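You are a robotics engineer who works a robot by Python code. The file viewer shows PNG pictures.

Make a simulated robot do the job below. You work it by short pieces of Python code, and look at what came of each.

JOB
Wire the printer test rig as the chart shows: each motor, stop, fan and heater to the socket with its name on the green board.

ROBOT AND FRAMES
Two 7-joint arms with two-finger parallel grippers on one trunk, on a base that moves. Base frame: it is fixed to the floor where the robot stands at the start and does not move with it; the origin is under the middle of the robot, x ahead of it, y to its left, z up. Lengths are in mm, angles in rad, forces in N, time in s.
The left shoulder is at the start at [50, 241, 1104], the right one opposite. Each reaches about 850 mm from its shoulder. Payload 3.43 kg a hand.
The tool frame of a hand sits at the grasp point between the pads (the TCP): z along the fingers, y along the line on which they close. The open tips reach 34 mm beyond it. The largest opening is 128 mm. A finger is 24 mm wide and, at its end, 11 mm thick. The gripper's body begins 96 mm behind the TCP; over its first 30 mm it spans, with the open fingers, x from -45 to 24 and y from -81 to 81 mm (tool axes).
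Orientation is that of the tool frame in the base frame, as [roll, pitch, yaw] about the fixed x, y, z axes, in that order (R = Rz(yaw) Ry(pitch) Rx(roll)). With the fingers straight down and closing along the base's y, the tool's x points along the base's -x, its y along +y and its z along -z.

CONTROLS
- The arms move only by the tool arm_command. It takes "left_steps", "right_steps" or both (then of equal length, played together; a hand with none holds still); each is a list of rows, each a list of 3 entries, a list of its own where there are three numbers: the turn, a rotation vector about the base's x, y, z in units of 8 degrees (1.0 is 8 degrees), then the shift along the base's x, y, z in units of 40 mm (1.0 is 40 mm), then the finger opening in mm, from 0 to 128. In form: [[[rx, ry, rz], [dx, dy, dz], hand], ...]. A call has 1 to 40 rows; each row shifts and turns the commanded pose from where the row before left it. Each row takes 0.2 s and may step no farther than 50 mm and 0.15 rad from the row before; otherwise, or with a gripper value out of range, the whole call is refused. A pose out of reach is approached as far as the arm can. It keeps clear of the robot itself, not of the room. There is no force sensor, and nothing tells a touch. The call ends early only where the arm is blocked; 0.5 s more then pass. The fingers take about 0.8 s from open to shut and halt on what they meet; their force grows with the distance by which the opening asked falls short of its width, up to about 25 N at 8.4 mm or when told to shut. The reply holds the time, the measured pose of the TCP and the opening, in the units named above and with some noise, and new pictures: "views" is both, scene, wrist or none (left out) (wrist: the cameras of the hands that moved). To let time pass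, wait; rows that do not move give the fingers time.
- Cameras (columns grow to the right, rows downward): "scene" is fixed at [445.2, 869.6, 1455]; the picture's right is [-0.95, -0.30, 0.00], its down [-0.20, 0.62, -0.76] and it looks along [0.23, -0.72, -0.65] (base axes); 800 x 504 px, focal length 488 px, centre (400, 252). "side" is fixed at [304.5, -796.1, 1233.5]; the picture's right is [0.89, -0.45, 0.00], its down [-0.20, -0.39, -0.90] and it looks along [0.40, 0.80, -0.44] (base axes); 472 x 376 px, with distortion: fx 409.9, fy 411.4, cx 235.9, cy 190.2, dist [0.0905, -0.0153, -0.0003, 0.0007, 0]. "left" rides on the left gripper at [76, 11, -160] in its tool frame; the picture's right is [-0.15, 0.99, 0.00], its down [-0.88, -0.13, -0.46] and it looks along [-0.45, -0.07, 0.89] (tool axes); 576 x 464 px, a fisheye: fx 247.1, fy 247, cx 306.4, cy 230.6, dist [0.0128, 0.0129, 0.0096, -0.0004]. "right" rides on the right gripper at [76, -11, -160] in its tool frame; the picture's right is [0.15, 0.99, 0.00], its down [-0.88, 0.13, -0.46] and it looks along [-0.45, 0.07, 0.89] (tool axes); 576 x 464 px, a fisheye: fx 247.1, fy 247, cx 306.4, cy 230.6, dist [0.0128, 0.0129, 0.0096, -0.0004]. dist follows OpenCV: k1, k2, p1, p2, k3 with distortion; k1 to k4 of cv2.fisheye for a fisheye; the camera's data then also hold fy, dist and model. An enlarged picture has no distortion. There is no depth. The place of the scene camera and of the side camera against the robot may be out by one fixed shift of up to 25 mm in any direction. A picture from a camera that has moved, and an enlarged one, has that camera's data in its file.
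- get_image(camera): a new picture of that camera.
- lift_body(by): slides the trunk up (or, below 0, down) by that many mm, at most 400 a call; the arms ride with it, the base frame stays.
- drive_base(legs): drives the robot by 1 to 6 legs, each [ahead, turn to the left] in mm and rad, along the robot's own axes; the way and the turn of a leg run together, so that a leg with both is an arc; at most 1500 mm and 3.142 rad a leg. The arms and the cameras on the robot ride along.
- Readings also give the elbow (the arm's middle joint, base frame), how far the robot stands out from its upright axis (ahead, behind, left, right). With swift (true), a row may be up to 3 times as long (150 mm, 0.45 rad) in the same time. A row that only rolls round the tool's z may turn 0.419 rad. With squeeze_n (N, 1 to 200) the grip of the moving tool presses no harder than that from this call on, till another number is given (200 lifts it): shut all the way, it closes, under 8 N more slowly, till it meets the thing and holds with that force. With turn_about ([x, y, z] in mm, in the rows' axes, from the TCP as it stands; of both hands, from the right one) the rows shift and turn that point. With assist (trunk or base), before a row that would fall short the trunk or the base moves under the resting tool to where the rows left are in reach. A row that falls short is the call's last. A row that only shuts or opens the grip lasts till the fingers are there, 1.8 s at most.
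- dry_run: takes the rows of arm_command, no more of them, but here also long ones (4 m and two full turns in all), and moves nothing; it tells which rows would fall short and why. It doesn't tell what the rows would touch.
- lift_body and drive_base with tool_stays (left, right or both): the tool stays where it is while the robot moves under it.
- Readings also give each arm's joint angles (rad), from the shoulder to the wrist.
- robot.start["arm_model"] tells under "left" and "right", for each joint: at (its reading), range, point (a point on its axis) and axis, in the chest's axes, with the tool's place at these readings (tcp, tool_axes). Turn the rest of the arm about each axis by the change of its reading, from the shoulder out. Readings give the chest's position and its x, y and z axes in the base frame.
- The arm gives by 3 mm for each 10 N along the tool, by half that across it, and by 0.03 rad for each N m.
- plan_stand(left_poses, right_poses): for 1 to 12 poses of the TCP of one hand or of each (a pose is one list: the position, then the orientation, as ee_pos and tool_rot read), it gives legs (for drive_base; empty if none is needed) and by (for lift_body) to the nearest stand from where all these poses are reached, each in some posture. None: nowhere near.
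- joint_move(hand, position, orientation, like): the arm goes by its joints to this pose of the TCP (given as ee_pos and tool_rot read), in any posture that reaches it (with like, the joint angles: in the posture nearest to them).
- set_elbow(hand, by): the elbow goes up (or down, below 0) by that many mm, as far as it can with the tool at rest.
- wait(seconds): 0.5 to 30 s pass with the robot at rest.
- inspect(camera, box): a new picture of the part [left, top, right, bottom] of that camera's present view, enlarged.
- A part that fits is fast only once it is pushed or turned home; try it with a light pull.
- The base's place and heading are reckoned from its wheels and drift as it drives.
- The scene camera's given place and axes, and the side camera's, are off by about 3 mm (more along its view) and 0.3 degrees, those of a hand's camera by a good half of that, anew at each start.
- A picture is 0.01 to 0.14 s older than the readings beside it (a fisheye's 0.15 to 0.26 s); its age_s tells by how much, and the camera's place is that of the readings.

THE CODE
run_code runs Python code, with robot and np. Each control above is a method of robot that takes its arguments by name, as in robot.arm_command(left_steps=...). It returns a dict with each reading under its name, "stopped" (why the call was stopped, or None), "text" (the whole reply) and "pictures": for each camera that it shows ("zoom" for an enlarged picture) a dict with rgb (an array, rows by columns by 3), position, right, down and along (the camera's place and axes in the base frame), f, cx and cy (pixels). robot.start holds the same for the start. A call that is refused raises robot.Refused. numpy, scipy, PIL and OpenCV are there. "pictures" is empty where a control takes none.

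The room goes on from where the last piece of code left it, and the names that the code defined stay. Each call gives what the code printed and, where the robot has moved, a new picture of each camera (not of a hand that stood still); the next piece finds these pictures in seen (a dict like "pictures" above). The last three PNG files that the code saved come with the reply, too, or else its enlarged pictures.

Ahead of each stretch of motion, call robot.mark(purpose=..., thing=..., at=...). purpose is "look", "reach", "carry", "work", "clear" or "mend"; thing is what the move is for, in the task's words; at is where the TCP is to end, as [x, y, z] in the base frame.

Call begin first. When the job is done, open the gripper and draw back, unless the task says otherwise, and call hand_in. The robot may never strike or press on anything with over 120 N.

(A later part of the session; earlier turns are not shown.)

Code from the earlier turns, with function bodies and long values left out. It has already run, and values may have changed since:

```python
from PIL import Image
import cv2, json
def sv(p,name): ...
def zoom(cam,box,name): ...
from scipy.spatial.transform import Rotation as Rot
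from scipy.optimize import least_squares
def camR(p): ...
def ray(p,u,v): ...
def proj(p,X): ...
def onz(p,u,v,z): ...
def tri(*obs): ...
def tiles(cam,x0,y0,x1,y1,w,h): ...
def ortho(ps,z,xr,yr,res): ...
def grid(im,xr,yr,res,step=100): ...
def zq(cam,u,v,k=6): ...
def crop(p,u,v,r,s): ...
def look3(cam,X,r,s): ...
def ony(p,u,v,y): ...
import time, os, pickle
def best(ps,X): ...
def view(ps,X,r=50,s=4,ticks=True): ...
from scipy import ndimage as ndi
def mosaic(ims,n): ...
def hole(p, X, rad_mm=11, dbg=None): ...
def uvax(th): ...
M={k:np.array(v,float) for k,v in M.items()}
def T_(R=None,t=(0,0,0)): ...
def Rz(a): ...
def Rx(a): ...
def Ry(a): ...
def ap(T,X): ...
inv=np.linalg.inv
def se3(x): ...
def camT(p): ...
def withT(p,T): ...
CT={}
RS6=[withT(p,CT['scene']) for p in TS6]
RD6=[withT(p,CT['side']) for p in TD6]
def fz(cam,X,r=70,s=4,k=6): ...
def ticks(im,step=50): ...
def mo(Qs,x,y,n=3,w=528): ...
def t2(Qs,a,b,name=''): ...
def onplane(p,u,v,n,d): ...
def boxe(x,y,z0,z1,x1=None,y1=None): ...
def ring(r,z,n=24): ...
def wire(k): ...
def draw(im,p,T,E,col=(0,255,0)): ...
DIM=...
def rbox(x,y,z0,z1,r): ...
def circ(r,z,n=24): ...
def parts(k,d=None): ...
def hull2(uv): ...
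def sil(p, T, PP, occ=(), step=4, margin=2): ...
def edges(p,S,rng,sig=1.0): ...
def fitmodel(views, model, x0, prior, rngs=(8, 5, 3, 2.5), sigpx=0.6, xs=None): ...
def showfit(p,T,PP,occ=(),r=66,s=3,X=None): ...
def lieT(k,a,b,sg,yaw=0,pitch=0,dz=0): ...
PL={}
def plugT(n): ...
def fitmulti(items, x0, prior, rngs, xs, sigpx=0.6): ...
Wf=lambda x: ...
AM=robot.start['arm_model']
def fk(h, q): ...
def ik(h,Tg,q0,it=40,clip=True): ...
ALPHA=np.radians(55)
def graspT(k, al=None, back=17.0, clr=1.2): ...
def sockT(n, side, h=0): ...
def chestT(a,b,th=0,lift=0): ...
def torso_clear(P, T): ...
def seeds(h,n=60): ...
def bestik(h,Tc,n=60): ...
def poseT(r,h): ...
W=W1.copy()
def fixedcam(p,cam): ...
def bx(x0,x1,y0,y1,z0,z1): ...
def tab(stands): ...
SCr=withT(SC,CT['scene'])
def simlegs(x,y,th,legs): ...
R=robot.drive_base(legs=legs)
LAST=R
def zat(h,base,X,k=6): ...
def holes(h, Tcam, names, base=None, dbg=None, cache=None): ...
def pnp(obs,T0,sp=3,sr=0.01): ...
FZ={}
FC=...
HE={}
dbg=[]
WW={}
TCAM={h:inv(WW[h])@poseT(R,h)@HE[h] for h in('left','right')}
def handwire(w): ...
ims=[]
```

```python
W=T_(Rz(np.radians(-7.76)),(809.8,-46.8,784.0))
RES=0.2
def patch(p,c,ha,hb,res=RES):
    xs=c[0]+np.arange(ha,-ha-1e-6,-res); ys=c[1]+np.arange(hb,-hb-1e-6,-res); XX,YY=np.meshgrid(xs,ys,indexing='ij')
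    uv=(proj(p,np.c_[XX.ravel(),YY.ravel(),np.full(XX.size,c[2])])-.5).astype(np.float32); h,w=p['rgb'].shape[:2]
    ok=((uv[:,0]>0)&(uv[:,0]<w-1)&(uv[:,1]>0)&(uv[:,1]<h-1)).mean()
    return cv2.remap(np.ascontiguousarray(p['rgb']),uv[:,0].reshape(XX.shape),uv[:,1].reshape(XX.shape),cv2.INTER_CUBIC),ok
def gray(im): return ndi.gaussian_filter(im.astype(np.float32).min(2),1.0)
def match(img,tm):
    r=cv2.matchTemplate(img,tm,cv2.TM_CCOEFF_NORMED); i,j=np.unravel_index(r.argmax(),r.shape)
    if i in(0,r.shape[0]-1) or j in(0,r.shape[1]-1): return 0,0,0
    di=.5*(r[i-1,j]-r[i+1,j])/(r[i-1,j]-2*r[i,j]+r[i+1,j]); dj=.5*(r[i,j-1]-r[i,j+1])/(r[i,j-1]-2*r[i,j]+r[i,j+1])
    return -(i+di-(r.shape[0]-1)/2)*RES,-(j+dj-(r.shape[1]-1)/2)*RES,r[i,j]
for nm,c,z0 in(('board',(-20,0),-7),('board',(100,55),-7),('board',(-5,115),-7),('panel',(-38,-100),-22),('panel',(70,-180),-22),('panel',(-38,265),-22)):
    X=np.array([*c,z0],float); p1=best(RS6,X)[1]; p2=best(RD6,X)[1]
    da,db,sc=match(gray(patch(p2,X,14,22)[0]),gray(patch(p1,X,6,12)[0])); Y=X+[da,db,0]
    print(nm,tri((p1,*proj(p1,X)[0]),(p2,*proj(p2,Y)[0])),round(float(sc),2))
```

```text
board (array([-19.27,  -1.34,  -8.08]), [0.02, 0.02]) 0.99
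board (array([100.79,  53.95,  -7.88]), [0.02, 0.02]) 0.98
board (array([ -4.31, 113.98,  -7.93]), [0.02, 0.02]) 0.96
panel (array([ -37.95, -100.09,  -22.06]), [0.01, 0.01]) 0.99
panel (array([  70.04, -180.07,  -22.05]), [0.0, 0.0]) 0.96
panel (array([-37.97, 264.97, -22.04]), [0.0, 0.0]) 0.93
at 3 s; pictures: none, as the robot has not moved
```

```python
xr,yr=(-60,170),(-320,490)
o1=ortho(RS6,-22,xr,yr,0.45); o2=ortho(RS6,-8,(-40,150),(-45,215),0.25)
LM={}
for b in(-90,-175,-260): LM['Ls%d'%b]=((70,b,-22),10,22)
LM['LF']=((-40,-100,-22),10,24); LM['LH']=((-40,-220,-22),10,24)
for a,b in((81,440),(81,320),(-39,380),(-39,260)): LM['Lm%d'%b]=((a,b,-22),10,24)
for n in M:
    if n[0]=='b': LM['L'+n]=((M[n][0]-22,M[n][1],-8),7,22)
TM={};ims=[]
for n,(c,ha,hb) in LM.items():
    p=withT(zat('scene',SCr,c),CT['scene']); im,ok=patch(p,c,ha,hb); TM[n]=gray(im); ims.append(cv2.copyMakeBorder(im,0,110-im.shape[0],0,250-im.shape[1],0))
Image.fromarray(mosaic(ims,6)).save('a.png')
FILLED=set(); GONE=set()
def hidden(h,Tc,X,w,marg=6):
    # is rig point X behind the fingers / gripper body, or out of the picture
    Tt=Tc@inv(HE[h]); o=HE[h][:3,3]; x=ap(inv(Tt),X); ts=np.linspace(0.05,0.98,120)[:,None]; P=o+(x-o)*ts
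    f=(np.abs(P[:,0])<12+marg)&(np.abs(P[:,1])>w/2-marg)&(np.abs(P[:,1])<w/2+12+marg+np.clip(-P[:,2],0,96)*.15)&(P[:,2]<34+marg)
    g=(P[:,0]<24+marg/2)&(np.abs(P[:,1])<80)&(P[:,2]<-94)
    b=withT(robot.start['pictures'][h],Tc); u,v=proj(b,X)[0]
    return f.any() or g.any() or not(30<u<546 and 25<v<440) or np.hypot(u-306,v-231)>255
def locate(h,r=None,plugs=(),maxn=14,skip=(),verbose=True,T0=None,maxd=520):
    r=r or LAST; w=r[h+'_gripper_width']; Tc=inv(W)@poseT(r,h)@HE[h] if T0 is None else T0; Tprior=Tc.copy(); base0=robot.start['pictures'][h]; cache=[]
    def pic(X,Tc,need):
        if cache:
            m,p,_,_=best([withT(c,Tc) for c in cache],X)
            if m>need*p['f']/((X-Tc[:3,3])@Tc[:3,2]): return p
        p=zat(h,withT(base0,Tc),X,4); cache.append(p); return withT(p,Tc)
    c=[(np.linalg.norm(M[n]-Tc[:3,3])*0.8,n,M[n]) for n in M if n not in FILLED]+[(np.linalg.norm(np.array(LM[n][0])-Tc[:3,3]),n,np.array(LM[n][0],float)) for n in LM]
    c=[x for x in sorted(c,key=lambda x:x[0]) if x[0]<maxd and x[1] not in skip and not hidden(h,Tc,x[2],w) and (Tc[2,3]-x[2][2])/np.linalg.norm(x[2]-Tc[:3,3])>0.25][:maxn]
    for rnd in range(2):
        obs=[]
        for d,n,X in c:
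            if n in M:
                p=pic(X,Tc,16); g=hole(p,X)
                if g is None: continue
                ctr,pts=g; P=np.array([onz(p,*a,X[2]) for a in pts[::max(1,len(pts)//150)]]); sz=P[:,:2].std(0)*12**.5
                ex={'m':(13,9),'s':(13,5.2)}.get(n[-1],(5.4,5.4))
                if np.abs(sz-ex).max()>0.9: continue
                obs.append((n,p,X,ctr))
            else:
                p=pic(X,Tc,30); _,ha,hb=LM[n]; im,ok=patch(p,X,ha+5,hb+5)
                if ok<0.97: continue
                da,db,sc=match(gray(im),TM[n])
                if sc>0.8: obs.append((n,p,X,proj(p,X+[da,db,0])[0]))
        pl=[]
        for n in plugs:
            Tp=plugT(n); p=pic(ap(Tp,(0,0,-6)),Tc,28); PP=parts(PL[n][0]); occ=[ap(Tc@inv(HE[h]),o) for o in fingers(w)]
            x=fitmodel([(p,occ)],lambda x:(T_(None,(x[0],x[1],0))@Tp,PP),[0,0],lambda x:x/20,rngs=(14,8,4,2.5))
            X=ap(Tp,(0,0,-10)); obs.append((n,p,X,proj(p,X+[x[0],x[1],0])[0])); pl.append((p,T_(None,(x[0],x[1],0))@Tp,PP,occ))
        Tt0=Tprior@inv(HE[h])
        def res(x):
            T=Tt0@se3(x)@HE[h]; e=[(proj(withT(p,T),X)[0]-ctr)/p['f']/(2.5e-4 if n in M else 4e-4) for n,p,X,ctr in obs]
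            e=np.concatenate(e) if e else np.zeros(0); return np.r_[np.sign(e)*2*np.sqrt(np.log1p(e*e/4)),x[:3]/2,x[3:]/0.005]
        s=least_squares(lambda x:np.r_[np.concatenate([(proj(withT(p,Tt0@se3(x)@HE[h]),X)[0]-ctr)/p['f']/1e-3 for n,p,X,ctr in obs]+[np.zeros(0)]),x[:3]/2,x[3:]/0.005],np.zeros(6),x_scale=[1,1,1,.003,.003,.003],loss='soft_l1')
        s=least_squares(res,s.x,x_scale=[1,1,1,.003,.003,.003]); Tt=Tt0@se3(s.x); Tc=Tt@HE[h]
    sd=np.sqrt(np.diag(inv(s.jac.T@s.jac)))
    if verbose: print(h,'located by',[o[0] for o in obs],'\n  worst res %.1f sig; sd'%(np.abs(s.fun[:-6]).max() if obs else 0),sd[:3],' tool-vs-reading',Tt[:3,3]-Tt0[:3,3],np.degrees(Rot.from_matrix(Tt[:3,:3]@Tt0[:3,:3].T).as_rotvec()))
    locate.pl=pl; locate.cache=cache
    return Tt
def fingers(w):
    return [np.array([(x,sg*y,z) for x in(-12,12) for y,z in((w/2+.5,34.5),(w/2+11,34.5),(w/2+.5,-96),(w/2+25,-96))],float) for sg in(-1,1)]
t0=time.time()
for h in('left','right'):
    Tt=locate(h); print((Tt@HE[h])[:3,3]-TCAM[h][:3,3])
print(time.time()-t0)
```

```text
left located by ['pYm', 'bXm', 'bZm', 'bH', 'bZs', 'bYm', 'bEm', 'bXs', 'pZm', 'bYs', 'pH', 'LbXm', 'LbZm', 'LbH'] 
  worst res 0.6 sig; sd [0.38 0.28 0.36]  tool-vs-reading [-0.69  0.13 -0.9 ] [-0.23 -0.01  0.02]
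[ 0.15  0.26 -0.12]
right located by ['pH', 'pF', 'pXs', 'pYs', 'bF', 'pZs', 'bH', 'LH', 'bZm', 'LF', 'bXm', 'Ls-175', 'Ls-260', 'LbF'] 
  worst res 1.1 sig; sd [0.41 0.18 0.29]  tool-vs-reading [0.08 1.25 0.13] [-0.02 -0.09 -0.05]
[0.35 0.37 0.38]
11.103402376174927
at 3 s; pictures: a.png
```

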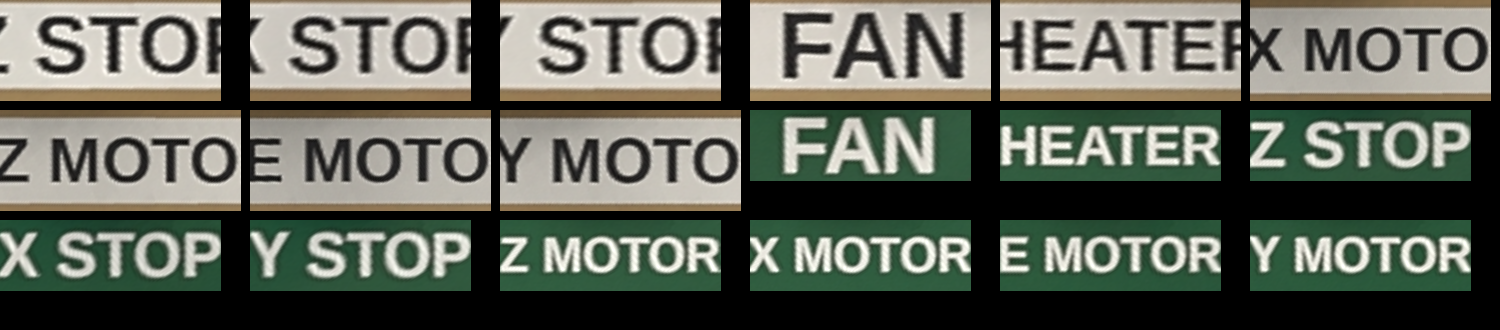

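```python
from scipy.spatial.transform import Slerp
def graspT(k,al=None,back=14.5,clr=0.9):
    al=ALPHA if al is None else al
    z=np.array([-np.cos(al),0,np.sin(al)]); x=np.array([np.sin(al),0,np.cos(al)]); Rm=np.c_[x,np.cross(z,x),z]
    c=np.array([-DIM[k]['H']/2+clr,0,-back]); return T_(Rm,c-Rm@np.array([-12,0,34.]))
def sockT(n,psi,h=0,d=(0,0)):
    # psi (deg): direction in which the hand leans: 90 left, -90 right, 180 toward the robot
    z=np.array([0,0,-1.]); x=np.array([np.cos(np.radians(psi)),np.sin(np.radians(psi)),0.]); return T_(np.c_[x,np.cross(z,x),z],M[n]+[d[0],d[1],h])
def up(T,dz,da=0,db=0): return T_(None,(da,db,dz))@T
def chest(r=None):
    r=r or LAST; return T_(np.array(r['chest axes']).T,r['chest position'])
def rig2chest(T): return inv(chest())@W@T
def postures(h,T,n=150):
    Tc=rig2chest(T); q,err,P=ik(h,Tc,seeds(h,n)); lo,hi=np.array(AM[h]['range']).T
    mg=np.minimum(q-lo,hi-q).min(1); tc=torso_clear(P,Tc); ok=(err<1); out={}
    for i in np.nonzero(ok)[0]:
        key=(q[i,1]>1.57,q[i,5]>0,int(P[i,3,2]//80))
        if key not in out or mg[i]>out[key][0]: out[key]=(mg[i],q[i],P[i,3],tc[i])
    for k in sorted(out): m,qq,e,t=out[k]; print('  m%.2f'%m,qq,'elbow',e.round(),'torso',round(t))
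def interp(Ta,Tb,s,via=None):
    rv=Rot.from_matrix(Tb[:3,:3]@Ta[:3,:3].T).as_rotvec(); return T_(Rot.from_rotvec(rv*s).as_matrix()@Ta[:3,:3],Ta[:3,3]*(1-s)+Tb[:3,3]*s)
G=graspT('r')
print('pick R2R'); postures('left',plugT('R2R')@G)
for psi in(-135,180,135): print('pF',psi); postures('left',sockT('pF',psi)@G)
print('pick R2L'); postures('right',plugT('R2L')@G)
for psi in(180,-135): print('bF',psi); postures('right',sockT('bF',psi)@G)
```

```text
pick R2R
  m0.34 [ 0.49 -0.07 -0.9   1.55  0.89 -1.08  2.51] elbow [ 205.  205. -267.] torso 28
  m0.23 [ 0.82  0.1  -1.31  1.55  1.12 -0.75  2.78] elbow [ 281.  254. -208.] torso 103
  m0.08 [ 1.04  0.13 -1.57  1.55  1.23 -0.54  2.92] elbow [ 317.  263. -157.] torso 124
  m0.40 [ 1.51 -0.   -2.13  1.55  0.98 -0.06 -2.59] elbow [359. 224. -30.] torso 124
  m0.08 [ 1.78 -0.25 -2.48  1.56 -1.3  -0.32  0.07] elbow [344. 153.  47.] torso 124
  m0.42 [ 0.62  0.02 -1.07  1.55 -2.15  0.95 -0.51] elbow [ 238.  231. -247.] torso 64
  m0.53 [ 0.98  0.13 -1.5   1.55 -1.94  0.6  -0.26] elbow [ 309.  262. -171.] torso 122
  m0.53 [ 1.08  0.13 -1.62  1.55 -1.9   0.5  -0.19] elbow [ 323.  262. -146.] torso 124
  m0.40 [ 1.51 -0.   -2.13  1.56 -2.18  0.06  0.57] elbow [359. 223. -29.] torso 124
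  m0.00 [ 1.83 -0.31 -2.55  1.55  1.86  0.4  -3.  ] elbow [336. 135.  59.] torso 124
pF -135
  m0.29 [ 1.64 -0.11 -1.94  1.5   1.26 -1.66  2.43] elbow [356. 188.  13.] torso 145
  m0.00 [ 2.07 -0.4  -2.4   1.5   1.82 -1.14  2.45] elbow [303. 108. 121.] torso 116
  m0.02 [ 1.27 -0.05 -1.55  1.5  -2.34  1.99 -0.91] elbow [345. 207. -90.] torso 138
  m0.21 [ 1.5  -0.07 -1.79  1.5  -2.05  1.8  -0.76] elbow [357. 200. -26.] torso 147
  m0.30 [ 1.61 -0.1  -1.9   1.5  -1.92  1.69 -0.72] elbow [357. 191.   4.] torso 146
  m0.16 [ 1.88 -0.24 -2.2   1.5  -1.59  1.38 -0.66] elbow [336. 151.  80.] torso 132
pF 180
  m0.17 [ 0.29 -0.18 -0.67  2.   -0.35 -1.83  0.53] elbow [ 152.  174. -286.] torso -31
  m0.13 [ 0.74  0.2  -1.09  2.    0.22 -1.87  1.16] elbow [ 264.  286. -220.] torso 86
  m0.28 [ 1.12  0.32 -1.45  2.    0.55 -1.73  1.53] elbow [ 321.  319. -130.] torso 109
  m0.52 [ 1.54  0.28 -1.86  2.    0.82 -1.46  1.85] elbow [353. 309. -14.] torso 109
  m0.52 [ 1.66  0.24 -1.97  2.    0.88 -1.37  1.94] elbow [355. 298.  19.] torso 109
  m0.35 [ 1.92  0.09 -2.21  2.    1.01 -1.12  2.13] elbow [346. 254.  95.] torso 109
  m0.04 [ 0.31 -0.15 -0.69  2.    2.83  1.84 -2.58] elbow [ 159.  182. -285.] torso -20
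  m0.00 [ 0.8   0.23 -1.15  2.   -2.86  1.86 -1.92] elbow [ 276.  294. -207.] torso 91
  m0.37 [ 1.28  0.32 -1.6   2.   -2.48  1.64 -1.48] elbow [337. 321. -88.] torso 109
  m0.46 [ 1.41  0.31 -1.73  2.   -2.4   1.55 -1.38] elbow [347. 317. -50.] torso 109
  m0.52 [ 1.65  0.24 -1.96  2.   -2.27  1.37 -1.21] elbow [355. 298.  17.] torso 109
  m0.27 [ 2.    0.03 -2.29  2.   -2.1   1.02 -0.95] elbow [337. 234. 118.] torso 109
  m0.10 [ 2.2  -0.18 -2.47  2.   -2.03  0.77 -0.77] elbow [305. 175. 164.] torso 102
pF 135
  m0.46 [ 0.55  0.37 -0.7   2.05  0.63 -1.54  0.17] elbow [ 215.  343. -243.] torso 118
  m0.46 [ 0.75  0.55 -0.95  2.05  0.76 -1.38  0.37] elbow [ 245.  388. -192.] torso 139
  m0.46 [ 1.06  0.67 -1.31  2.05  0.87 -1.17  0.57] elbow [ 275.  417. -121.] torso 149
  m0.46 [ 1.37  0.69 -1.66  2.05  0.92 -0.97  0.75] elbow [297. 422. -53.] torso 154
  m0.46 [ 1.6   0.65 -1.92  2.05  0.94 -0.82  0.9 ] elbow [309. 413.   0.] torso 155
  m0.23 [ 1.95  0.45 -2.34  2.05  0.86 -0.52  1.26] elbow [320. 364.  93.] torso 155
  m0.06 [ 0.32 -0.   -0.37  2.05 -2.8   1.75  2.91] elbow [ 165.  233. -288.] torso 27
  m0.19 [ 0.7   0.51 -0.89  2.05 -2.41  1.41 -2.82] elbow [ 239.  380. -204.] torso 135
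  m0.41 [ 1.01  0.65 -1.26  2.05 -2.29  1.19 -2.59] elbow [ 272.  415. -131.] torso 149
  m0.46 [ 1.64  0.63 -1.97  2.05 -2.2   0.79 -2.21] elbow [311. 410.  11.] torso 156
  m0.18 [ 1.99  0.42 -2.39  2.05 -2.31  0.49 -1.81] elbow [320. 355. 104.] torso 154
pick R2L
  m0.45 [ 0.57  0.25 -1.01  1.76  1.12 -0.99  2.55] elbow [ 223. -301. -251.] torso 88
  m0.39 [ 0.66  0.3  -1.12  1.76  1.17 -0.9   2.61] elbow [ 242. -315. -233.] torso 102
  m0.22 [ 1.02  0.38 -1.55  1.76  1.33 -0.56  2.78] elbow [ 302. -338. -154.] torso 119
  m0.38 [ 1.55  0.22 -2.18  1.76  0.9  -0.01 -2.62] elbow [ 356. -293.  -17.] torso 119
  m0.55 [ 0.43  0.15 -0.84  1.76 -2.12  1.14 -0.68] elbow [ 192. -273. -275.] torso 60
  m0.75 [ 0.96  0.38 -1.47  1.76 -1.84  0.61 -0.39] elbow [ 293. -337. -169.] torso 119
  m0.75 [ 1.2   0.37 -1.76  1.76 -1.74  0.39 -0.29] elbow [ 325. -334. -111.] torso 119
  m0.65 [ 1.34  0.33 -1.92  1.76 -1.7   0.25 -0.22] elbow [ 339. -324.  -76.] torso 119
bF 180
  m0.05 [ 0.51 -0.35 -0.9   1.6  -0.3  -1.81  0.84] elbow [ 201. -120. -243.] torso -13
  m0.20 [ 0.93 -0.13 -1.27  1.6   0.28 -1.81  1.33] elbow [ 298. -181. -177.] torso 90
  m0.32 [ 1.26 -0.08 -1.57  1.6   0.65 -1.66  1.64] elbow [ 342. -195.  -94.] torso 114
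  m0.27 [ 1.57 -0.13 -1.85  1.6   0.95 -1.43  1.86] elbow [ 355. -182.   -7.] torso 114
  m0.25 [ 1.63 -0.15 -1.91  1.6   1.   -1.37  1.9 ] elbow [ 354. -177.   10.] torso 114
  m0.00 [ 2.07 -0.4  -2.3   1.6   1.41 -0.9   2.09] elbow [ 302. -106.  121.] torso 101
  m0.00 [ 0.53 -0.34 -0.91  1.6   2.86  1.81 -2.28] elbow [ 205. -123. -242.] torso -9
  m0.07 [ 0.99 -0.12 -1.33  1.6  -2.79  1.79 -1.75] elbow [ 309. -186. -163.] torso 98
  m0.32 [ 1.29 -0.08 -1.6   1.6  -2.46  1.64 -1.48] elbow [ 345. -195.  -85.] torso 114
  m0.30 [ 1.44 -0.1  -1.74  1.6  -2.31  1.53 -1.36] elbow [ 354. -191.  -43.] torso 114
  m0.23 [ 1.68 -0.17 -1.96  1.6  -2.09  1.32 -1.21] elbow [ 351. -171.   27.] torso 114
  m0.11 [ 1.91 -0.29 -2.16  1.6  -1.88  1.08 -1.1 ] elbow [ 329. -137.   88.] torso 114
bF -135
  m0.41 [ 0.63  0.01 -0.84  1.8   0.4  -1.57  0.23] elbow [ 243. -230. -243.] torso 71
  m0.62 [ 0.98  0.22 -1.23  1.8   0.69 -1.35  0.6 ] elbow [ 308. -291. -165.] torso 130
  m0.67 [ 1.19  0.27 -1.46  1.8   0.81 -1.2   0.76] elbow [ 333. -305. -110.] torso 145
  m0.68 [ 1.37  0.27 -1.64  1.8   0.89 -1.07  0.89] elbow [ 347. -306.  -63.] torso 150
  m0.49 [ 1.77  0.16 -2.08  1.8   1.02 -0.72  1.2 ] elbow [ 355. -272.   51.] torso 153
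  m0.24 [ 1.99 -0.01 -2.32  1.8   1.01 -0.48  1.47] elbow [ 338. -225.  114.] torso 142
  m0.00 [ 0.56 -0.06 -0.76  1.8  -2.82  1.6  -3.  ] elbow [ 226. -210. -254.] torso 47
  m0.39 [ 0.95  0.21 -1.2   1.8  -2.47  1.37 -2.57] elbow [ 304. -288. -172.] torso 127
  m0.55 [ 1.24  0.27 -1.5   1.8  -2.31  1.17 -2.35] elbow [ 337. -306.  -98.] torso 146
  m0.54 [ 1.72  0.18 -2.02  1.8  -2.14  0.77 -1.98] elbow [ 356. -279.   38.] torso 153
  m0.32 [ 1.92  0.05 -2.24  1.8  -2.11  0.56 -1.78] elbow [ 346. -243.   95.] torso 147
at 3 s; pictures: none, as the robot has not moved
```

```python
CMD={h:poseT(LAST,h) for h in('left','right')}; GRIP={'left':128.,'right':128.}
def dense(T0,wps,vmax,wmax,blend):
    Ts=[T0]+list(wps); P=[];Qs=[];idx=[]
    for k,(A,B) in enumerate(zip(Ts[:-1],Ts[1:])):
        c=max(np.linalg.norm(B[:3,3]-A[:3,3])/vmax,Rot.from_matrix(B[:3,:3]@A[:3,:3].T).magnitude()/wmax,0.05); n=max(1,int(round(c*20)))
        for s in np.arange(n)/n:
            T=interp(A,B,s); P.append(T[:3,3]); Qs.append(Rot.from_matrix(T[:3,:3]).as_quat()); idx.append(k+s)
    P.append(Ts[-1][:3,3]); Qs.append(Rot.from_matrix(Ts[-1][:3,:3]).as_quat()); idx.append(len(wps))
    Qs=np.array(Qs)
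    for i in range(1,len(Qs)):
        if Qs[i]@Qs[i-1]<0: Qs[i]*=-1
    X=np.c_[np.array(P),Qs,idx]; m=int(blend*20)
    if m>1:
        X=np.vstack([np.tile(X[0],(m,1)),X,np.tile(X[-1],(m,1))]); X=ndi.uniform_filter1d(X,m,axis=0,mode='nearest'); X=X[m//2:len(X)-m//2+1]
    return X
def sample(X,n):
    t=np.linspace(0,len(X)-1,n+1)[1:]; Y=np.array([np.interp(t,np.arange(len(X)),X[:,j]) for j in range(X.shape[1])]).T
    return [T_(Rot.from_quat(y[3:7]).as_matrix(),y[:3]) for y in Y],Y[:,7]
def plan(moves,vmax=44,wmax=0.135,blend=2.0):
    # moves: {hand: dict(w=[rig poses], g=opening or list per waypoint, delay=rows)}
    out={}
    for h,m in moves.items():
        wps=m['base'] if 'base' in m else [W@T for T in m['w']]
        X=dense(CMD[h],wps,m.get('vmax',vmax),m.get('wmax',wmax),m.get('blend',blend)); n=max(1,int(np.ceil((len(X)-1)/20))); Ts,idx=sample(X,n)
        g=m.get('g',GRIP[h]); g=[g]*len(wps) if np.isscalar(g) else g
        gs=[float(g[min(int(i-1e-6),len(g)-1)]) for i in idx]; d=m.get('delay',0)
        out[h]=([CMD[h]]*d+Ts,[GRIP[h]]*d+gs)
    N=max(len(v[0]) for v in out.values())
    return {h:(T+[T[-1]]*(N-len(T)),g+[g[-1]]*(N-len(g))) for h,(T,g) in out.items()}
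def torows(h,Ts,gs,T0=None):
    rows=[];A=CMD[h] if T0 is None else T0
    for B,g in zip(Ts,gs):
        rv=Rot.from_matrix(B[:3,:3]@A[:3,:3].T).as_rotvec(); rows.append([list(map(float,np.degrees(rv)/8)),list(map(float,(B[:3,3]-A[:3,3])/40)),g]); A=B
    return rows
def dry(P):
    kw={}
    for h,(Ts,gs) in P.items():
        k=int(np.ceil(len(Ts)/40)); ii=sorted(set(list(range(k-1,len(Ts),k))+[len(Ts)-1]))[-40:]
        kw[h+'_steps']=torows(h,[Ts[i] for i in ii],[gs[i] for i in ii])
    t=robot.dry_run(**kw)['text']; print('rows',len(Ts),'|',t); return t
LOG=[]
def brief(r,hs):
    for h in hs:
        T=inv(W)@poseT(r,h); e=poseT(r,h)[:3,3]-CMD[h][:3,3]
        print(h,'t',r['t'],'rig',T[:3,3].round(1),'err',e.round(1),'%.2fdeg'%np.degrees(Rot.from_matrix(poseT(r,h)[:3,:3]@CMD[h][:3,:3].T).magnitude()),'w',r[h+'_gripper_width'],'q',np.array(r[h+'_joint angles']),'elbow',ap(inv(W),r[h+'_elbow']).round(),'chest z',r['chest position'][2])
    if r['stopped']: print('STOPPED:',r['stopped'],'\n',r['text'])
def run(P,**kw):
    global LAST
    N=len(next(iter(P.values()))[0])
    for i in range(0,N,40):
        r=robot.arm_command(**{h+'_steps':torows(h,Ts[i:i+40],gs[i:i+40]) for h,(Ts,gs) in P.items()},**kw); LAST=r; LOG.append(r)
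        for h,(Ts,gs) in P.items(): CMD[h]=Ts[i:i+40][-1]; GRIP[h]=gs[i:i+40][-1]
        if r['stopped'] or 'short' in r['text']:
            print(r['text']); brief(r,P)
            for h in P: CMD[h]=poseT(r,h)
            raise RuntimeError('stopped')
    brief(r,P); return r
def mark(purpose,thing,T): robot.mark(purpose=purpose,thing=thing,at=[float(x) for x in (W@T)[:3,3].round(1)])
def toolR(psi,tilt,cam=1):
    # tool leaning toward psi (deg) by tilt (deg); cam=+1: camera on the upper side, -1: on the lower side
    d=np.array([np.cos(np.radians(psi)),np.sin(np.radians(psi)),0]); t=np.radians(tilt); z=-d*np.sin(t)-np.array([0,0,np.cos(t)]); x=cam*(-d*np.cos(t)+np.array([0,0,np.sin(t)]))
    return np.c_[x,np.cross(z,x),z]
PARK_R=T_(toolR(-90,20),(-110,-450,150))
postures('right',PARK_R)
P=plan({'right':dict(w=[PARK_R],g=23)}); dry(P)
Tg=plugT('R2R')@G; Th=up(Tg,110,0,30)
q0=np.array(LAST['left_joint angles']); q1,err,_=ik('left',rig2chest(Th),np.array([1.2,0.13,-1.75,1.55,-1.85,0.4,-0.1])); print(q1,err)
T,Pp,_=fk('left',q0+np.linspace(0,1,11)[:,None]*(q1-q0)); C=inv(W)@chest()
for t,p in zip(T,Pp): print(ap(C,t[:3,3]).round(),ap(C,p[5]).round(),ap(C,p[3]).round())
```

```text
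m0.15 [ 0.63  1.21 -0.25  1.92  1.74 -1.86  2.16] elbow [ 132. -530.  -80.] torso 250
  m0.43 [ 1.47  1.44 -1.29  1.92  1.93 -1.58  2.08] elbow [ 110. -546.   -1.] torso 250
  m0.16 [ 2.33 -0.24  2.23  1.92 -2.11 -1.35  0.29] elbow [ 280. -184.  200.] torso 166
  m0.05 [ 0.58  1.12 -0.14  1.92 -1.46  1.96 -0.97] elbow [ 141. -519. -104.] torso 250
  m0.42 [ 1.42  1.44 -1.24  1.92 -1.22  1.58 -1.06] elbow [ 111. -546.   -2.] torso 250
  m0.51 [ 2.07  1.43 -1.95  1.92 -1.16  1.5  -1.09] elbow [ 107. -546.   23.] torso 250
  m0.01 [ 2.04 -0.39  1.91  1.92  1.26  1.64 -2.99] elbow [ 316. -141.  126.] torso 138
  m0.00 [ 2.61  0.07  2.57  1.92  0.62  1.03 -2.54] elbow [ 221. -275.  257.] torso 216
  m0.59 [-0.56  1.78  0.62  1.92  2.07 -1.4   2.  ] elbow [ 104. -542.   55.] torso 250
  m0.59 [-0.34  1.89  0.31  1.92  2.17 -1.28  1.93] elbow [ 103. -533.   92.] torso 250
  m0.00 [-0.29  2.49 -0.2   1.92  2.86 -0.91  1.37] elbow [ 138. -432.  229.] torso 250
  m0.50 [-0.65  1.76  0.72  1.92 -1.1   1.42 -1.13] elbow [ 104. -543.   46.] torso 250
  m0.59 [-0.29  1.96  0.21  1.92 -0.91  1.23 -1.26] elbow [ 104. -526.  111.] torso 250
  m0.31 [-0.24  2.25 -0.05  1.92 -0.6   1.02 -1.5 ] elbow [ 117. -482.  184.] torso 250
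rows 14 | every row is in reach
[[ 1.4   0.25 -1.64  1.8  -1.77  0.54  0.01]] [0.]
[-130.  151.  285.] [-130.  151.  521.] [-343.  363.  510.]
[-103.  210.  276.] [-134.  244.  507.] [-387.  403.  471.]
[-82. 252. 249.] [-142.  317.  468.] [-415.  431.  417.]
[-59. 263. 209.] [-140.  357.  409.] [-422.  445.  354.]
[-31. 237. 166.] [-124.  360.  345.] [-407.  445.  292.]
[ -1. 174. 133.] [-96. 323. 290.] [-373.  430.  239.]
[ 20.  81. 117.] [-67. 253. 254.] [-323.  401.  203.]
[ 21. -29. 117.] [-48. 160. 240.] [-267.  360.  188.]
[  -4. -139.  124.] [-51.  61. 241.] [-212.  310.  196.]
[ -53. -234.  125.] [-76. -32. 245.] [-167.  253.  223.]
[-114. -300.  106.] [-116. -107.  241.] [-138.  192.  265.]
at 3 s; pictures: scene, side
```

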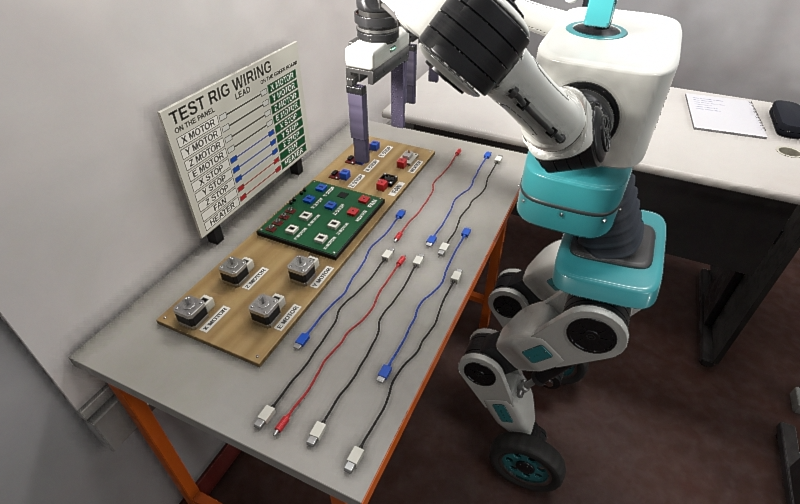

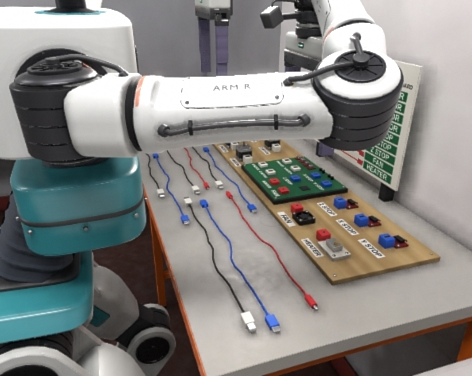

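```python
PARK_R=T_(toolR(-90,30),(-50,-455,115))
P=plan({'right':dict(w=[PARK_R],g=23)}); t=dry(P); assert 'every row' in t
mark('clear','right hand out of the way of the red fan lead',PARK_R); run(P)
def jmove(h,T,like):
    global LAST
    B=W@T; r=robot.joint_move(hand=h,position=list(map(float,B[:3,3])),orientation=list(map(float,Rot.from_matrix(B[:3,:3]).as_euler('xyz'))),like=list(map(float,like))); LAST=r; LOG.append(r); CMD[h]=B; brief(r,[h]); return r
mark('reach','right plug of the red fan lead',Th); r=jmove('left',Th,q1[0])
```

```text
rows 15 | every row is in reach
right t 6.5 rig [ -48.8 -456.1  113.6] err [ 1.1 -1.2 -1.4] 0.18deg w 23.0 q [ 1.4   1.31 -1.36  1.61 -1.11  1.46 -1.3 ] elbow [-343. -639.  307.] chest z 1102.6
Traceback (most recent call last):
  File "code34", line 8, in <module>
    mark('reach','right plug of the red fan lead',Th); r=jmove('left',Th,q1[0])
                                                         ~~~~~^^^^^^^^^^^^^^^^^
  File "code34", line 7, in jmove
    B=W@T; r=robot.joint_move(hand=h,position=list(map(float,B[:3,3])),orientation=list(map(float,Rot.from_matrix(B[:3,:3]).as_euler('xyz'))),like=list(map(float,like))); LAST=r; LOG.append(r); CMD[h]=B; brief(r,[h]); return r
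             ~~~~~~~~~~~~~~~~^^^^^^^^^^^^^^^^^^^^^^^^^^^^^^^^^^^^^^^^^^^^^^^^^^^^^^^^^^^^^^^^^^^^^^^^^^^^^^^^^^^^^^^^^^^^^^^^^^^^^^^^^^^^^^^^^^^^^^^^^^^^^^^^^^^^^^^^^^^^
Refused: it found no way there; nothing moved
at 7 s; pictures: scene, right, side
```

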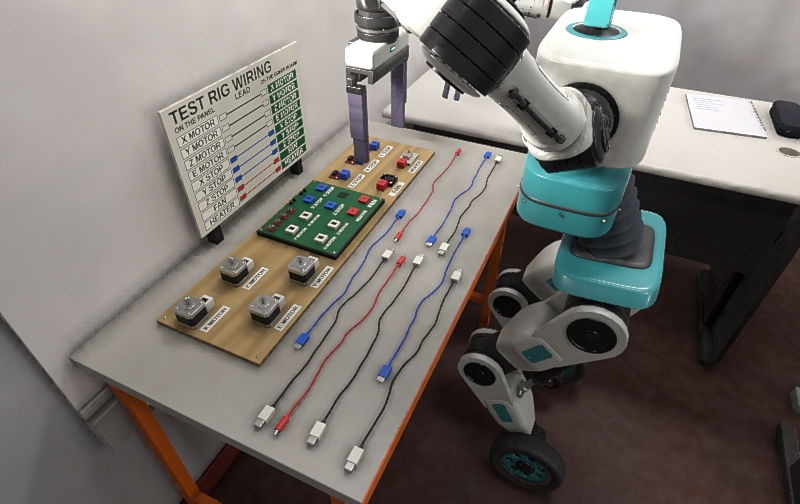

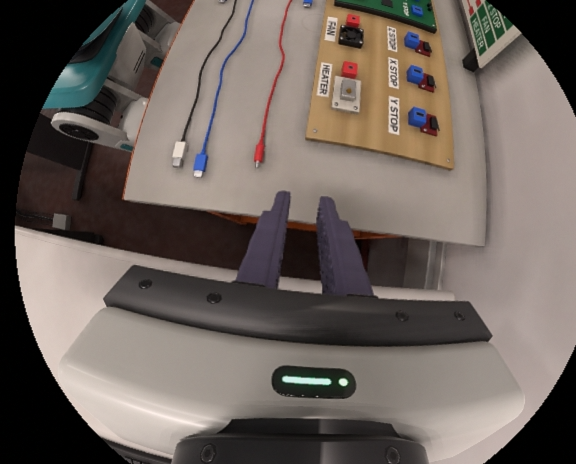

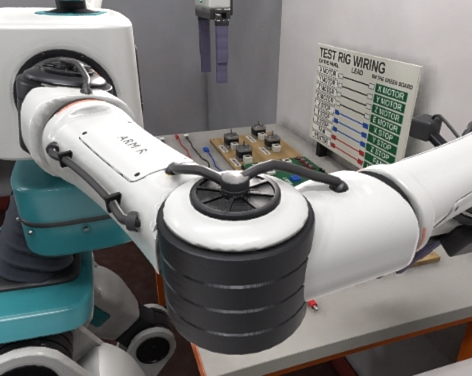

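```python
Tpre=up(Tg,32)
P=plan({'left':dict(w=[up(Tg,90,0,40),Tpre,Tg],g=23)}); dry(P)
P=plan({'left':dict(w=[up(Tg,90,0,40),Tpre,Tg,up(Tg,80,0,40),sockT('pF',180,40)@G,sockT('pF',180,0)@G],g=23)}); dry(P)
print(robot.plan_stand(left_poses=[list((W@T)[:3,3])+list(Rot.from_matrix((W@T)[:3,:3]).as_euler('xyz')) for T in(Th,Tg)])['text'])
Image.fromarray(np.zeros((8,8,3),np.uint8)).save('a.png')
```

```text
rows 18 | left hand would fall short: row 10, 11, 12, 13, 14, 15, 16, 17 (row 10: joint 1, 2 at its end (1 is at the shoulder); short by 34.0 mm and 0.122 rad; another posture of the arm reaches the last pose; with assist the robot looks for a place from which the rows are in reach)
rows 37 | left hand would fall short: row 10, 11, 12, 13, 14, 15, 16, 17, 35, 36 (row 10: joint 1, 2 at its end (1 is at the shoulder); short by 33.0 mm and 0.122 rad; another posture of the arm reaches the last pose; with assist the robot looks for a place from which the rows are in reach)
legs: []
by: 0.0
at 7 s; pictures: scene, side, a.png
```

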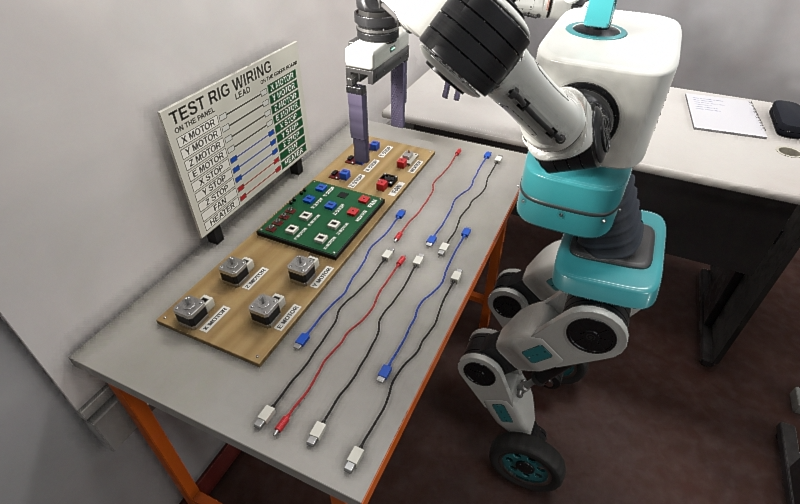

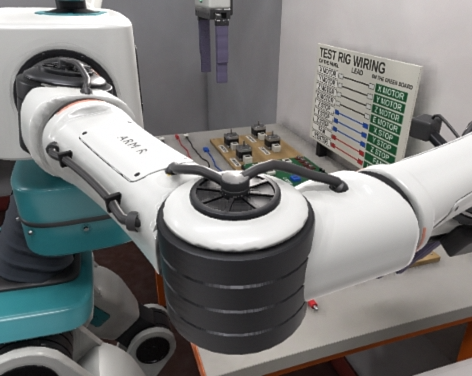

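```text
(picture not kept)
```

```python
def jpath(h,q1,show=False):
    q0=np.array(LAST[h+'_joint angles']); T,Pp,_=fk(h,q0+np.linspace(0,1,21)[:,None]*(q1-q0)); C=inv(W)@chest(); X=ap(C,T[:,:3,3]); d=X[-1]-X[0]
    s=np.clip((X-X[0])@d/(d@d),0,1); dev=np.linalg.norm(X-X[0]-s[:,None]*d,axis=1).max()
    return round(dev),round(min(X[0,2],X[-1,2])-X[:,2].min()),round(ap(C,Pp[:,3])[:,2].min()),round(X[:,0].max())
for b in(-250,-150,-50,50):
    for a in(-113,-50):
        T=T_(toolR(90,50),(a,b,110))
        for seed in([1.2,0.13,-1.75,1.55,-1.85,0.4,-0.1],[0.9,0.4,-1.2,1.55,-1.85,0.7,-0.4]):
            q1,err,Pp=ik('left',rig2chest(T),np.array(seed)); print(a,b,q1[0],err.round(1),Pp[0,3].round(),jpath('left',q1[0]))
```

```text
-113 -250 [ 1.47  0.36 -1.65  1.89 -1.65  0.62 -0.06] [0.] [345. 332. -32.] (170, 0, 208, 1)
-113 -250 [ 1.09  0.32 -1.24  1.89 -1.85  0.99 -0.15] [0.] [ 319.  319. -134.] (196, 25, 156, -19)
-50 -250 [ 1.5   0.32 -1.66  1.65 -1.34  0.63 -0.4 ] [0.] [350. 320. -23.] (171, 0, 207, 26)
-50 -250 [ 1.12  0.27 -1.2   1.65 -1.7   1.   -0.38] [0.] [ 327.  305. -125.] (204, 20, 157, 18)
-113 -150 [ 1.53  0.69 -1.71  2.06 -1.43  0.59 -0.33] [0.] [302. 423. -14.] (136, 0, 246, -37)
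-113 -150 [ 1.03  0.63 -1.15  2.06 -1.67  0.99 -0.32] [0.] [ 278.  410. -127.] (162, 7, 183, -54)
-50 -150 [ 1.49  0.62 -1.66  1.81 -1.21  0.67 -0.61] [0.] [313. 405. -22.] (142, 0, 237, -8)
-50 -150 [ 1.08  0.56 -1.14  1.81 -1.54  1.02 -0.51] [0.] [ 294.  391. -120.] (170, 3, 184, -13)
-113 -50 [ 1.53  1.01 -1.73  2.13 -1.14  0.67 -0.74] [0.] [231. 494. -10.] (115, 0, 279, -75)
-113 -50 [ 0.96  0.95 -1.06  2.13 -1.4   0.99 -0.61] [0.] [ 214.  484. -102.] (133, 0, 216, -83)
-50 -50 [ 1.46  0.9  -1.62  1.88 -1.04  0.79 -0.88] [0.] [257. 472. -23.] (125, 0, 264, -36)
-50 -50 [ 1.04  0.84 -1.07  1.88 -1.33  1.06 -0.74] [0.] [ 245.  460. -104.] (145, 0, 212, -37)
-113 50 [ 1.49  1.29 -1.67  2.08 -0.92  0.88 -1.1 ] [0.] [155. 533. -11.] (114, 0, 301, -103)
-113 50 [ 0.88  1.24 -0.97  2.08 -1.1   1.04 -0.98] [0.] [146. 529. -66.] (112, 0, 253, -105)
-50 50 [ 1.4   1.13 -1.54  1.83 -0.89  0.97 -1.15] [0.] [198. 513. -25.] (123, 0, 283, -50)
-50 50 [ 0.97  1.07 -0.99  1.83 -1.11  1.15 -1.02] [0.] [192. 505. -84.] (131, 0, 235, -50)
at 7 s; pictures: none, as the robot has not moved
```

```python
for b in(-220,-150,-80):
    T=T_(toolR(90,50),(-95,b,110)); q1,err,Pp=ik('left',rig2chest(T),np.array([1.05,0.3,-1.45,1.55,-1.85,0.55,-0.3])); print(b,q1[0],Pp[0,3].round(),jpath('left',q1[0]))
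    try:
        mark('reach','right plug of the red fan lead',T); jmove('left',T,q1[0]); break
    except robot.Refused as e: print(e)
P=plan({'left':dict(w=[up(Tg,70,0,15),Tpre,Tg,up(Tg,80,0,40),sockT('pF',180,40)@G,sockT('pF',180,0)@G],g=23)}); dry(P)
```

```text
-220 [ 1.24  0.44 -1.39  1.89 -1.67  0.84 -0.22] [325. 355. -90.] (176, 0, 190, -11)
it found no way there; nothing moved
-150 [ 1.23  0.66 -1.37  2.   -1.53  0.84 -0.37] [293. 417. -81.] (153, 0, 214, -36)
left t 10.6 rig [ -95.1 -151.1  110.2] err [-0.2 -1.1  0.2] 0.22deg w 127.9 q [ 1.2   0.66 -1.33  2.   -1.55  0.86 -0.38] elbow [-195.  310.  229.] chest z 1103.5
rows 27 | every row is in reach
at 11 s; pictures: scene, left, side
```

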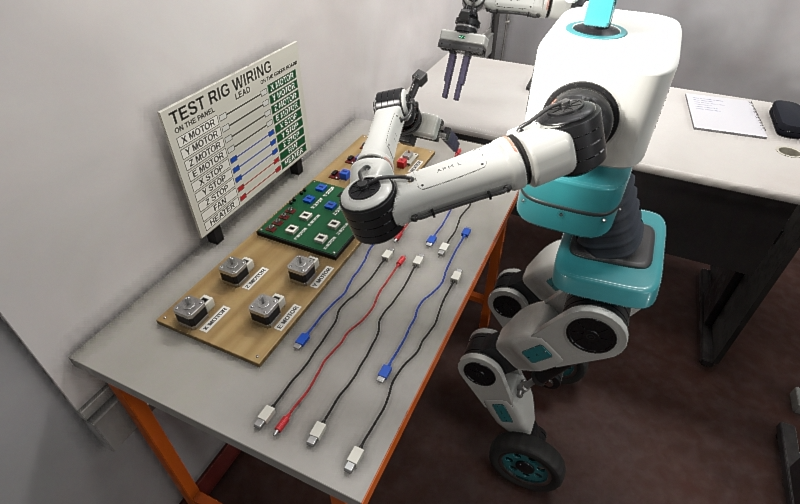

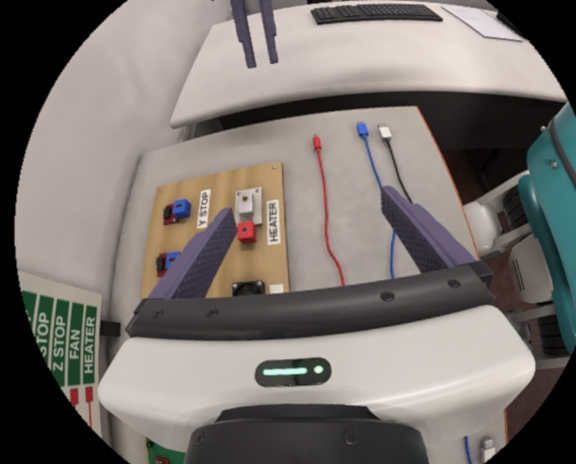

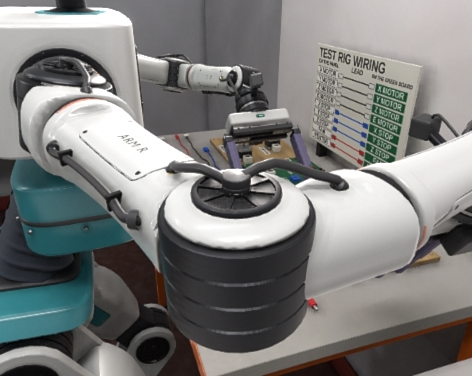

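```python
Tt=locate('left',plugs=['R2R','B3R','K4R'])
Tpre=up(Tg,24)
P=plan({'left':dict(w=[up(Tg,55,0,25),Tpre],g=24)}); mark('reach','right plug of the red fan lead',Tg); run(P)
Tt=locate('left',plugs=['R2R','B3R','K4R'])
print('tool - wanted',Tt[:3,3]-Tpre[:3,3],np.degrees(Rot.from_matrix(Tt[:3,:3]@Tpre[:3,:3].T).as_rotvec()))
ims=[showfit(p,T,PP,occ,r=130,s=2) for p,T,PP,occ in locate.pl]
p=withT(zat('left',withT(seen['left'],Tt@HE['left']),ap(Tt,(0,0,25))),Tt@HE['left']); q=view([p],ap(Tt,(0,0,28)),130,2); ims.append(draw(q['rgb'].copy(),q,Tt,handwire(LAST['left_gripper_width'])))
Image.fromarray(mosaic(ims,2)).save('a.png')
```

```text
left located by ['pYs', 'LH', 'Ls-260', 'R2R', 'B3R', 'K4R'] 
  worst res 4.0 sig; sd [0.9  0.32 0.19]  tool-vs-reading [1.9  3.25 1.54] [-0.1   0.51  0.35]
left t 12.5 rig [-113.3 -330.7   20.4] err [ 0.5 -0.4  0.2] 0.18deg w 23.8 q [ 1.03  0.13 -1.5   1.59 -1.93  0.62 -0.2 ] elbow [-173.  160.  168.] chest z 1104.2
left located by ['R2R', 'B3R', 'K4R'] 
  worst res 1.3 sig; sd [0.37 0.31 0.52]  tool-vs-reading [-0.92  2.3   0.88] [ 0.13  0.07 -0.08]
tool - wanted [-0.4   1.97  1.04] [-0.04  0.12 -0.08]
at 12 s; pictures: scene, left, side, a.png
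```

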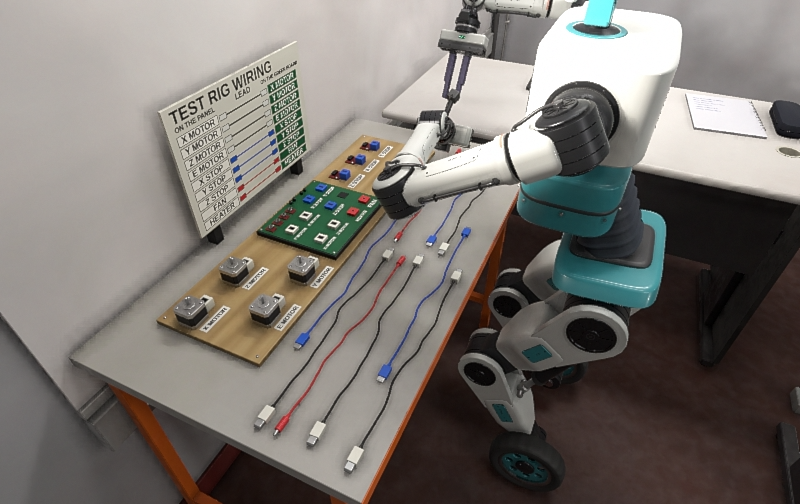

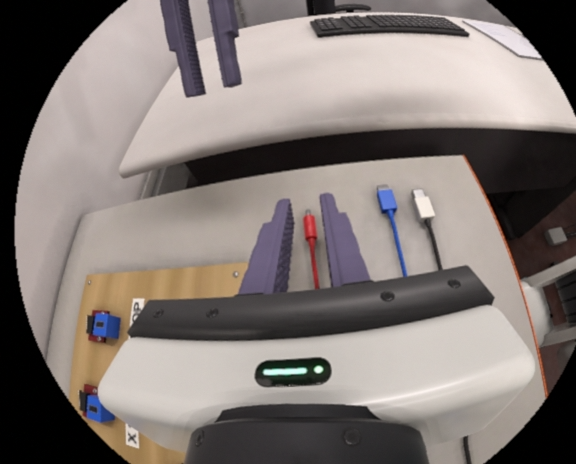

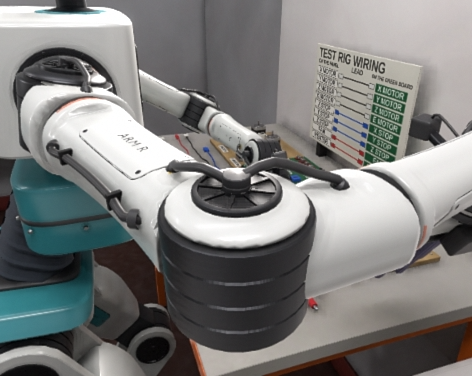

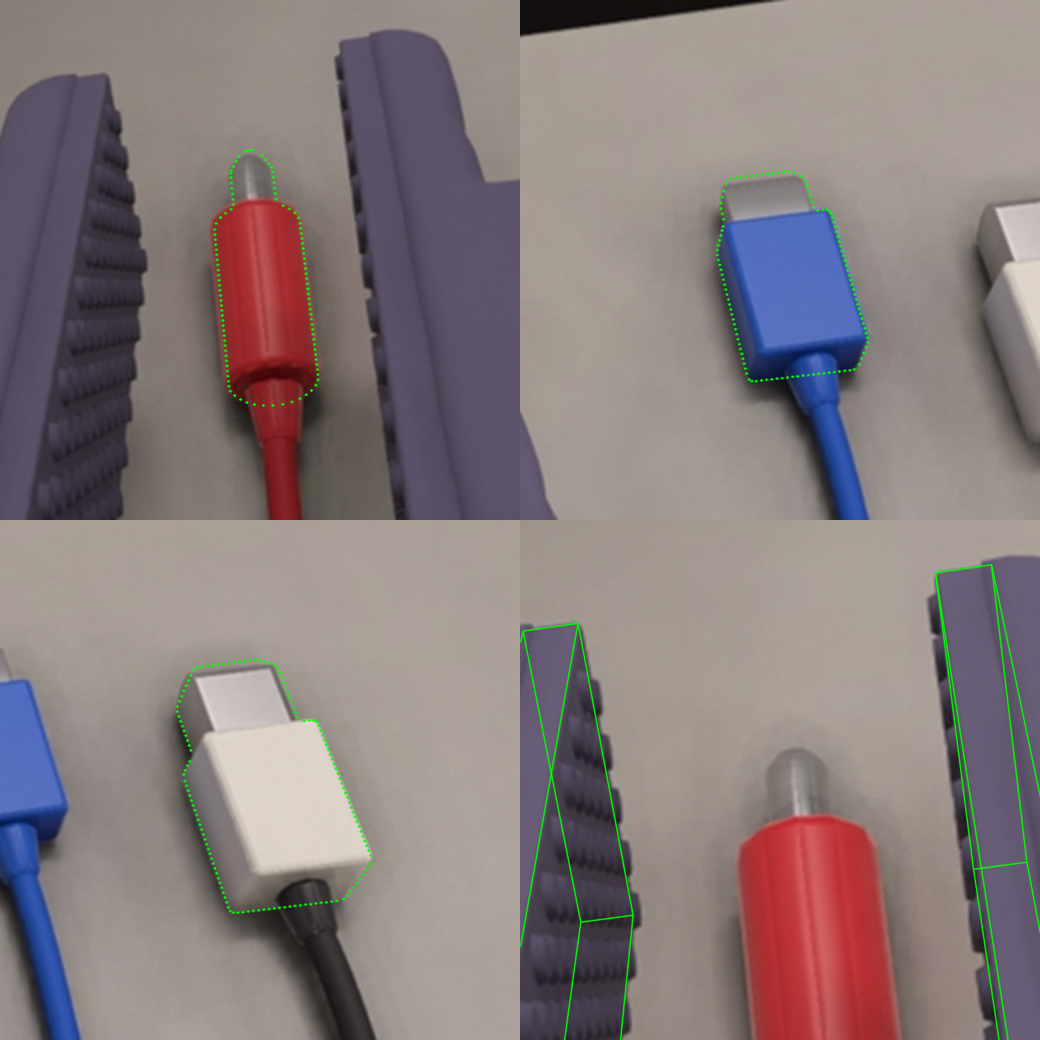

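```python
OFF={h:np.eye(4) for h in('left','right')}   # command (rig frame) = OFF applied on the wanted true pose
def learn(h,Tt,rot=True):
    C=inv(W)@CMD[h]; OFF[h]=T_(C[:3,:3]@Tt[:3,:3].T if rot else np.eye(3),C[:3,3]-Tt[:3,3]); print(h,'offset',OFF[h][:3,3],np.degrees(Rot.from_matrix(OFF[h][:3,:3]).as_rotvec()))
def cm(h,T): return T_(OFF[h][:3,:3]@T[:3,:3],T[:3,3]+OFF[h][:3,3])
def steps(h,Ts,gs=None):
    gs=gs or [GRIP[h]]*len(Ts); return {h:([W@cm(h,T) for T in Ts],[float(g) for g in gs])}
learn('left',Tt)
mark('reach','right plug of the red fan lead',Tg)
run(steps('left',[up(Tg,10),up(Tg,3),Tg,Tg,Tg],[24,24,24,24,0]))
Tt=locate('left',plugs=['B3R','K4R'])
print('tool - wanted',Tt[:3,3]-Tg[:3,3],np.degrees(Rot.from_matrix(Tt[:3,:3]@Tg[:3,:3].T).as_rotvec()))
def inhand(h,k,Tp0,show=True,sd=(1.5,0.3,1.5,0.03,0.06,0.03),rngs=(14,8,4,2.5)):
    # plug pose in the tool frame from the hand camera; Tp0 = guess
    w=LAST[h+'_gripper_width']; base=withT(robot.start['pictures'][h],HE[h]); p=withT(zat(h,base,ap(Tp0,(0,0,-4))),HE[h]); PP=parts(k)
    occ=fingers(max(w,DIM[k]['W']-1.6))
    x=fitmodel([(p,occ)],lambda x:(Tp0@se3(x),PP),np.zeros(6),lambda x:x/np.array(sd),rngs=rngs,xs=[1,1,1,.02,.02,.02],sigpx=1.0)
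    Tp=Tp0@se3(x); s=fitmodel.last[1]; print('in hand: change',x[:3],np.degrees(x[3:]),'sd',np.sqrt(np.diag(inv(s.jac.T@s.jac)))*[1,1,1,57,57,57])
    inhand.im=showfit(p,Tp,PP,occ,r=170,s=2); inhand.p=p; return Tp
Tp=inhand('left','r',inv(Tt)@plugT('R2R')); Image.fromarray(inhand.im).save('a.png')
print(G@Tp)
```

```text
left offset [ 0.4  -1.97 -1.04] [ 0.04 -0.12  0.08]
left t 14.0 rig [-112.7 -331.4   -2.8] err [0.8 0.8 2. ] 0.28deg w 11.0 q [ 1.    0.12 -1.52  1.54 -1.92  0.58 -0.27] elbow [-175.  156.  154.] chest z 1104.2
left located by ['pYs', 'B3R', 'K4R'] 
  worst res 1.2 sig; sd [0.08 0.3  0.29]  tool-vs-reading [ 0.34  0.58 -2.42] [ 0.31 -0.06 -0.06]
tool - wanted [ 1.45 -0.48 -1.45] [ 0.14 -0.01 -0.05]
in hand: change [ 0.44 -0.22 -0.35] [-1.2   1.08  0.04] sd [1.18 0.28 0.81 1.54 2.82 1.71]
[[ 1.   -0.    0.02  1.97]
 [ 0.    1.    0.02  1.2 ]
 [-0.02 -0.02  1.   -0.79]
 [ 0.    0.    0.    1.  ]]
at 14 s; pictures: scene, left, side, a.png
```

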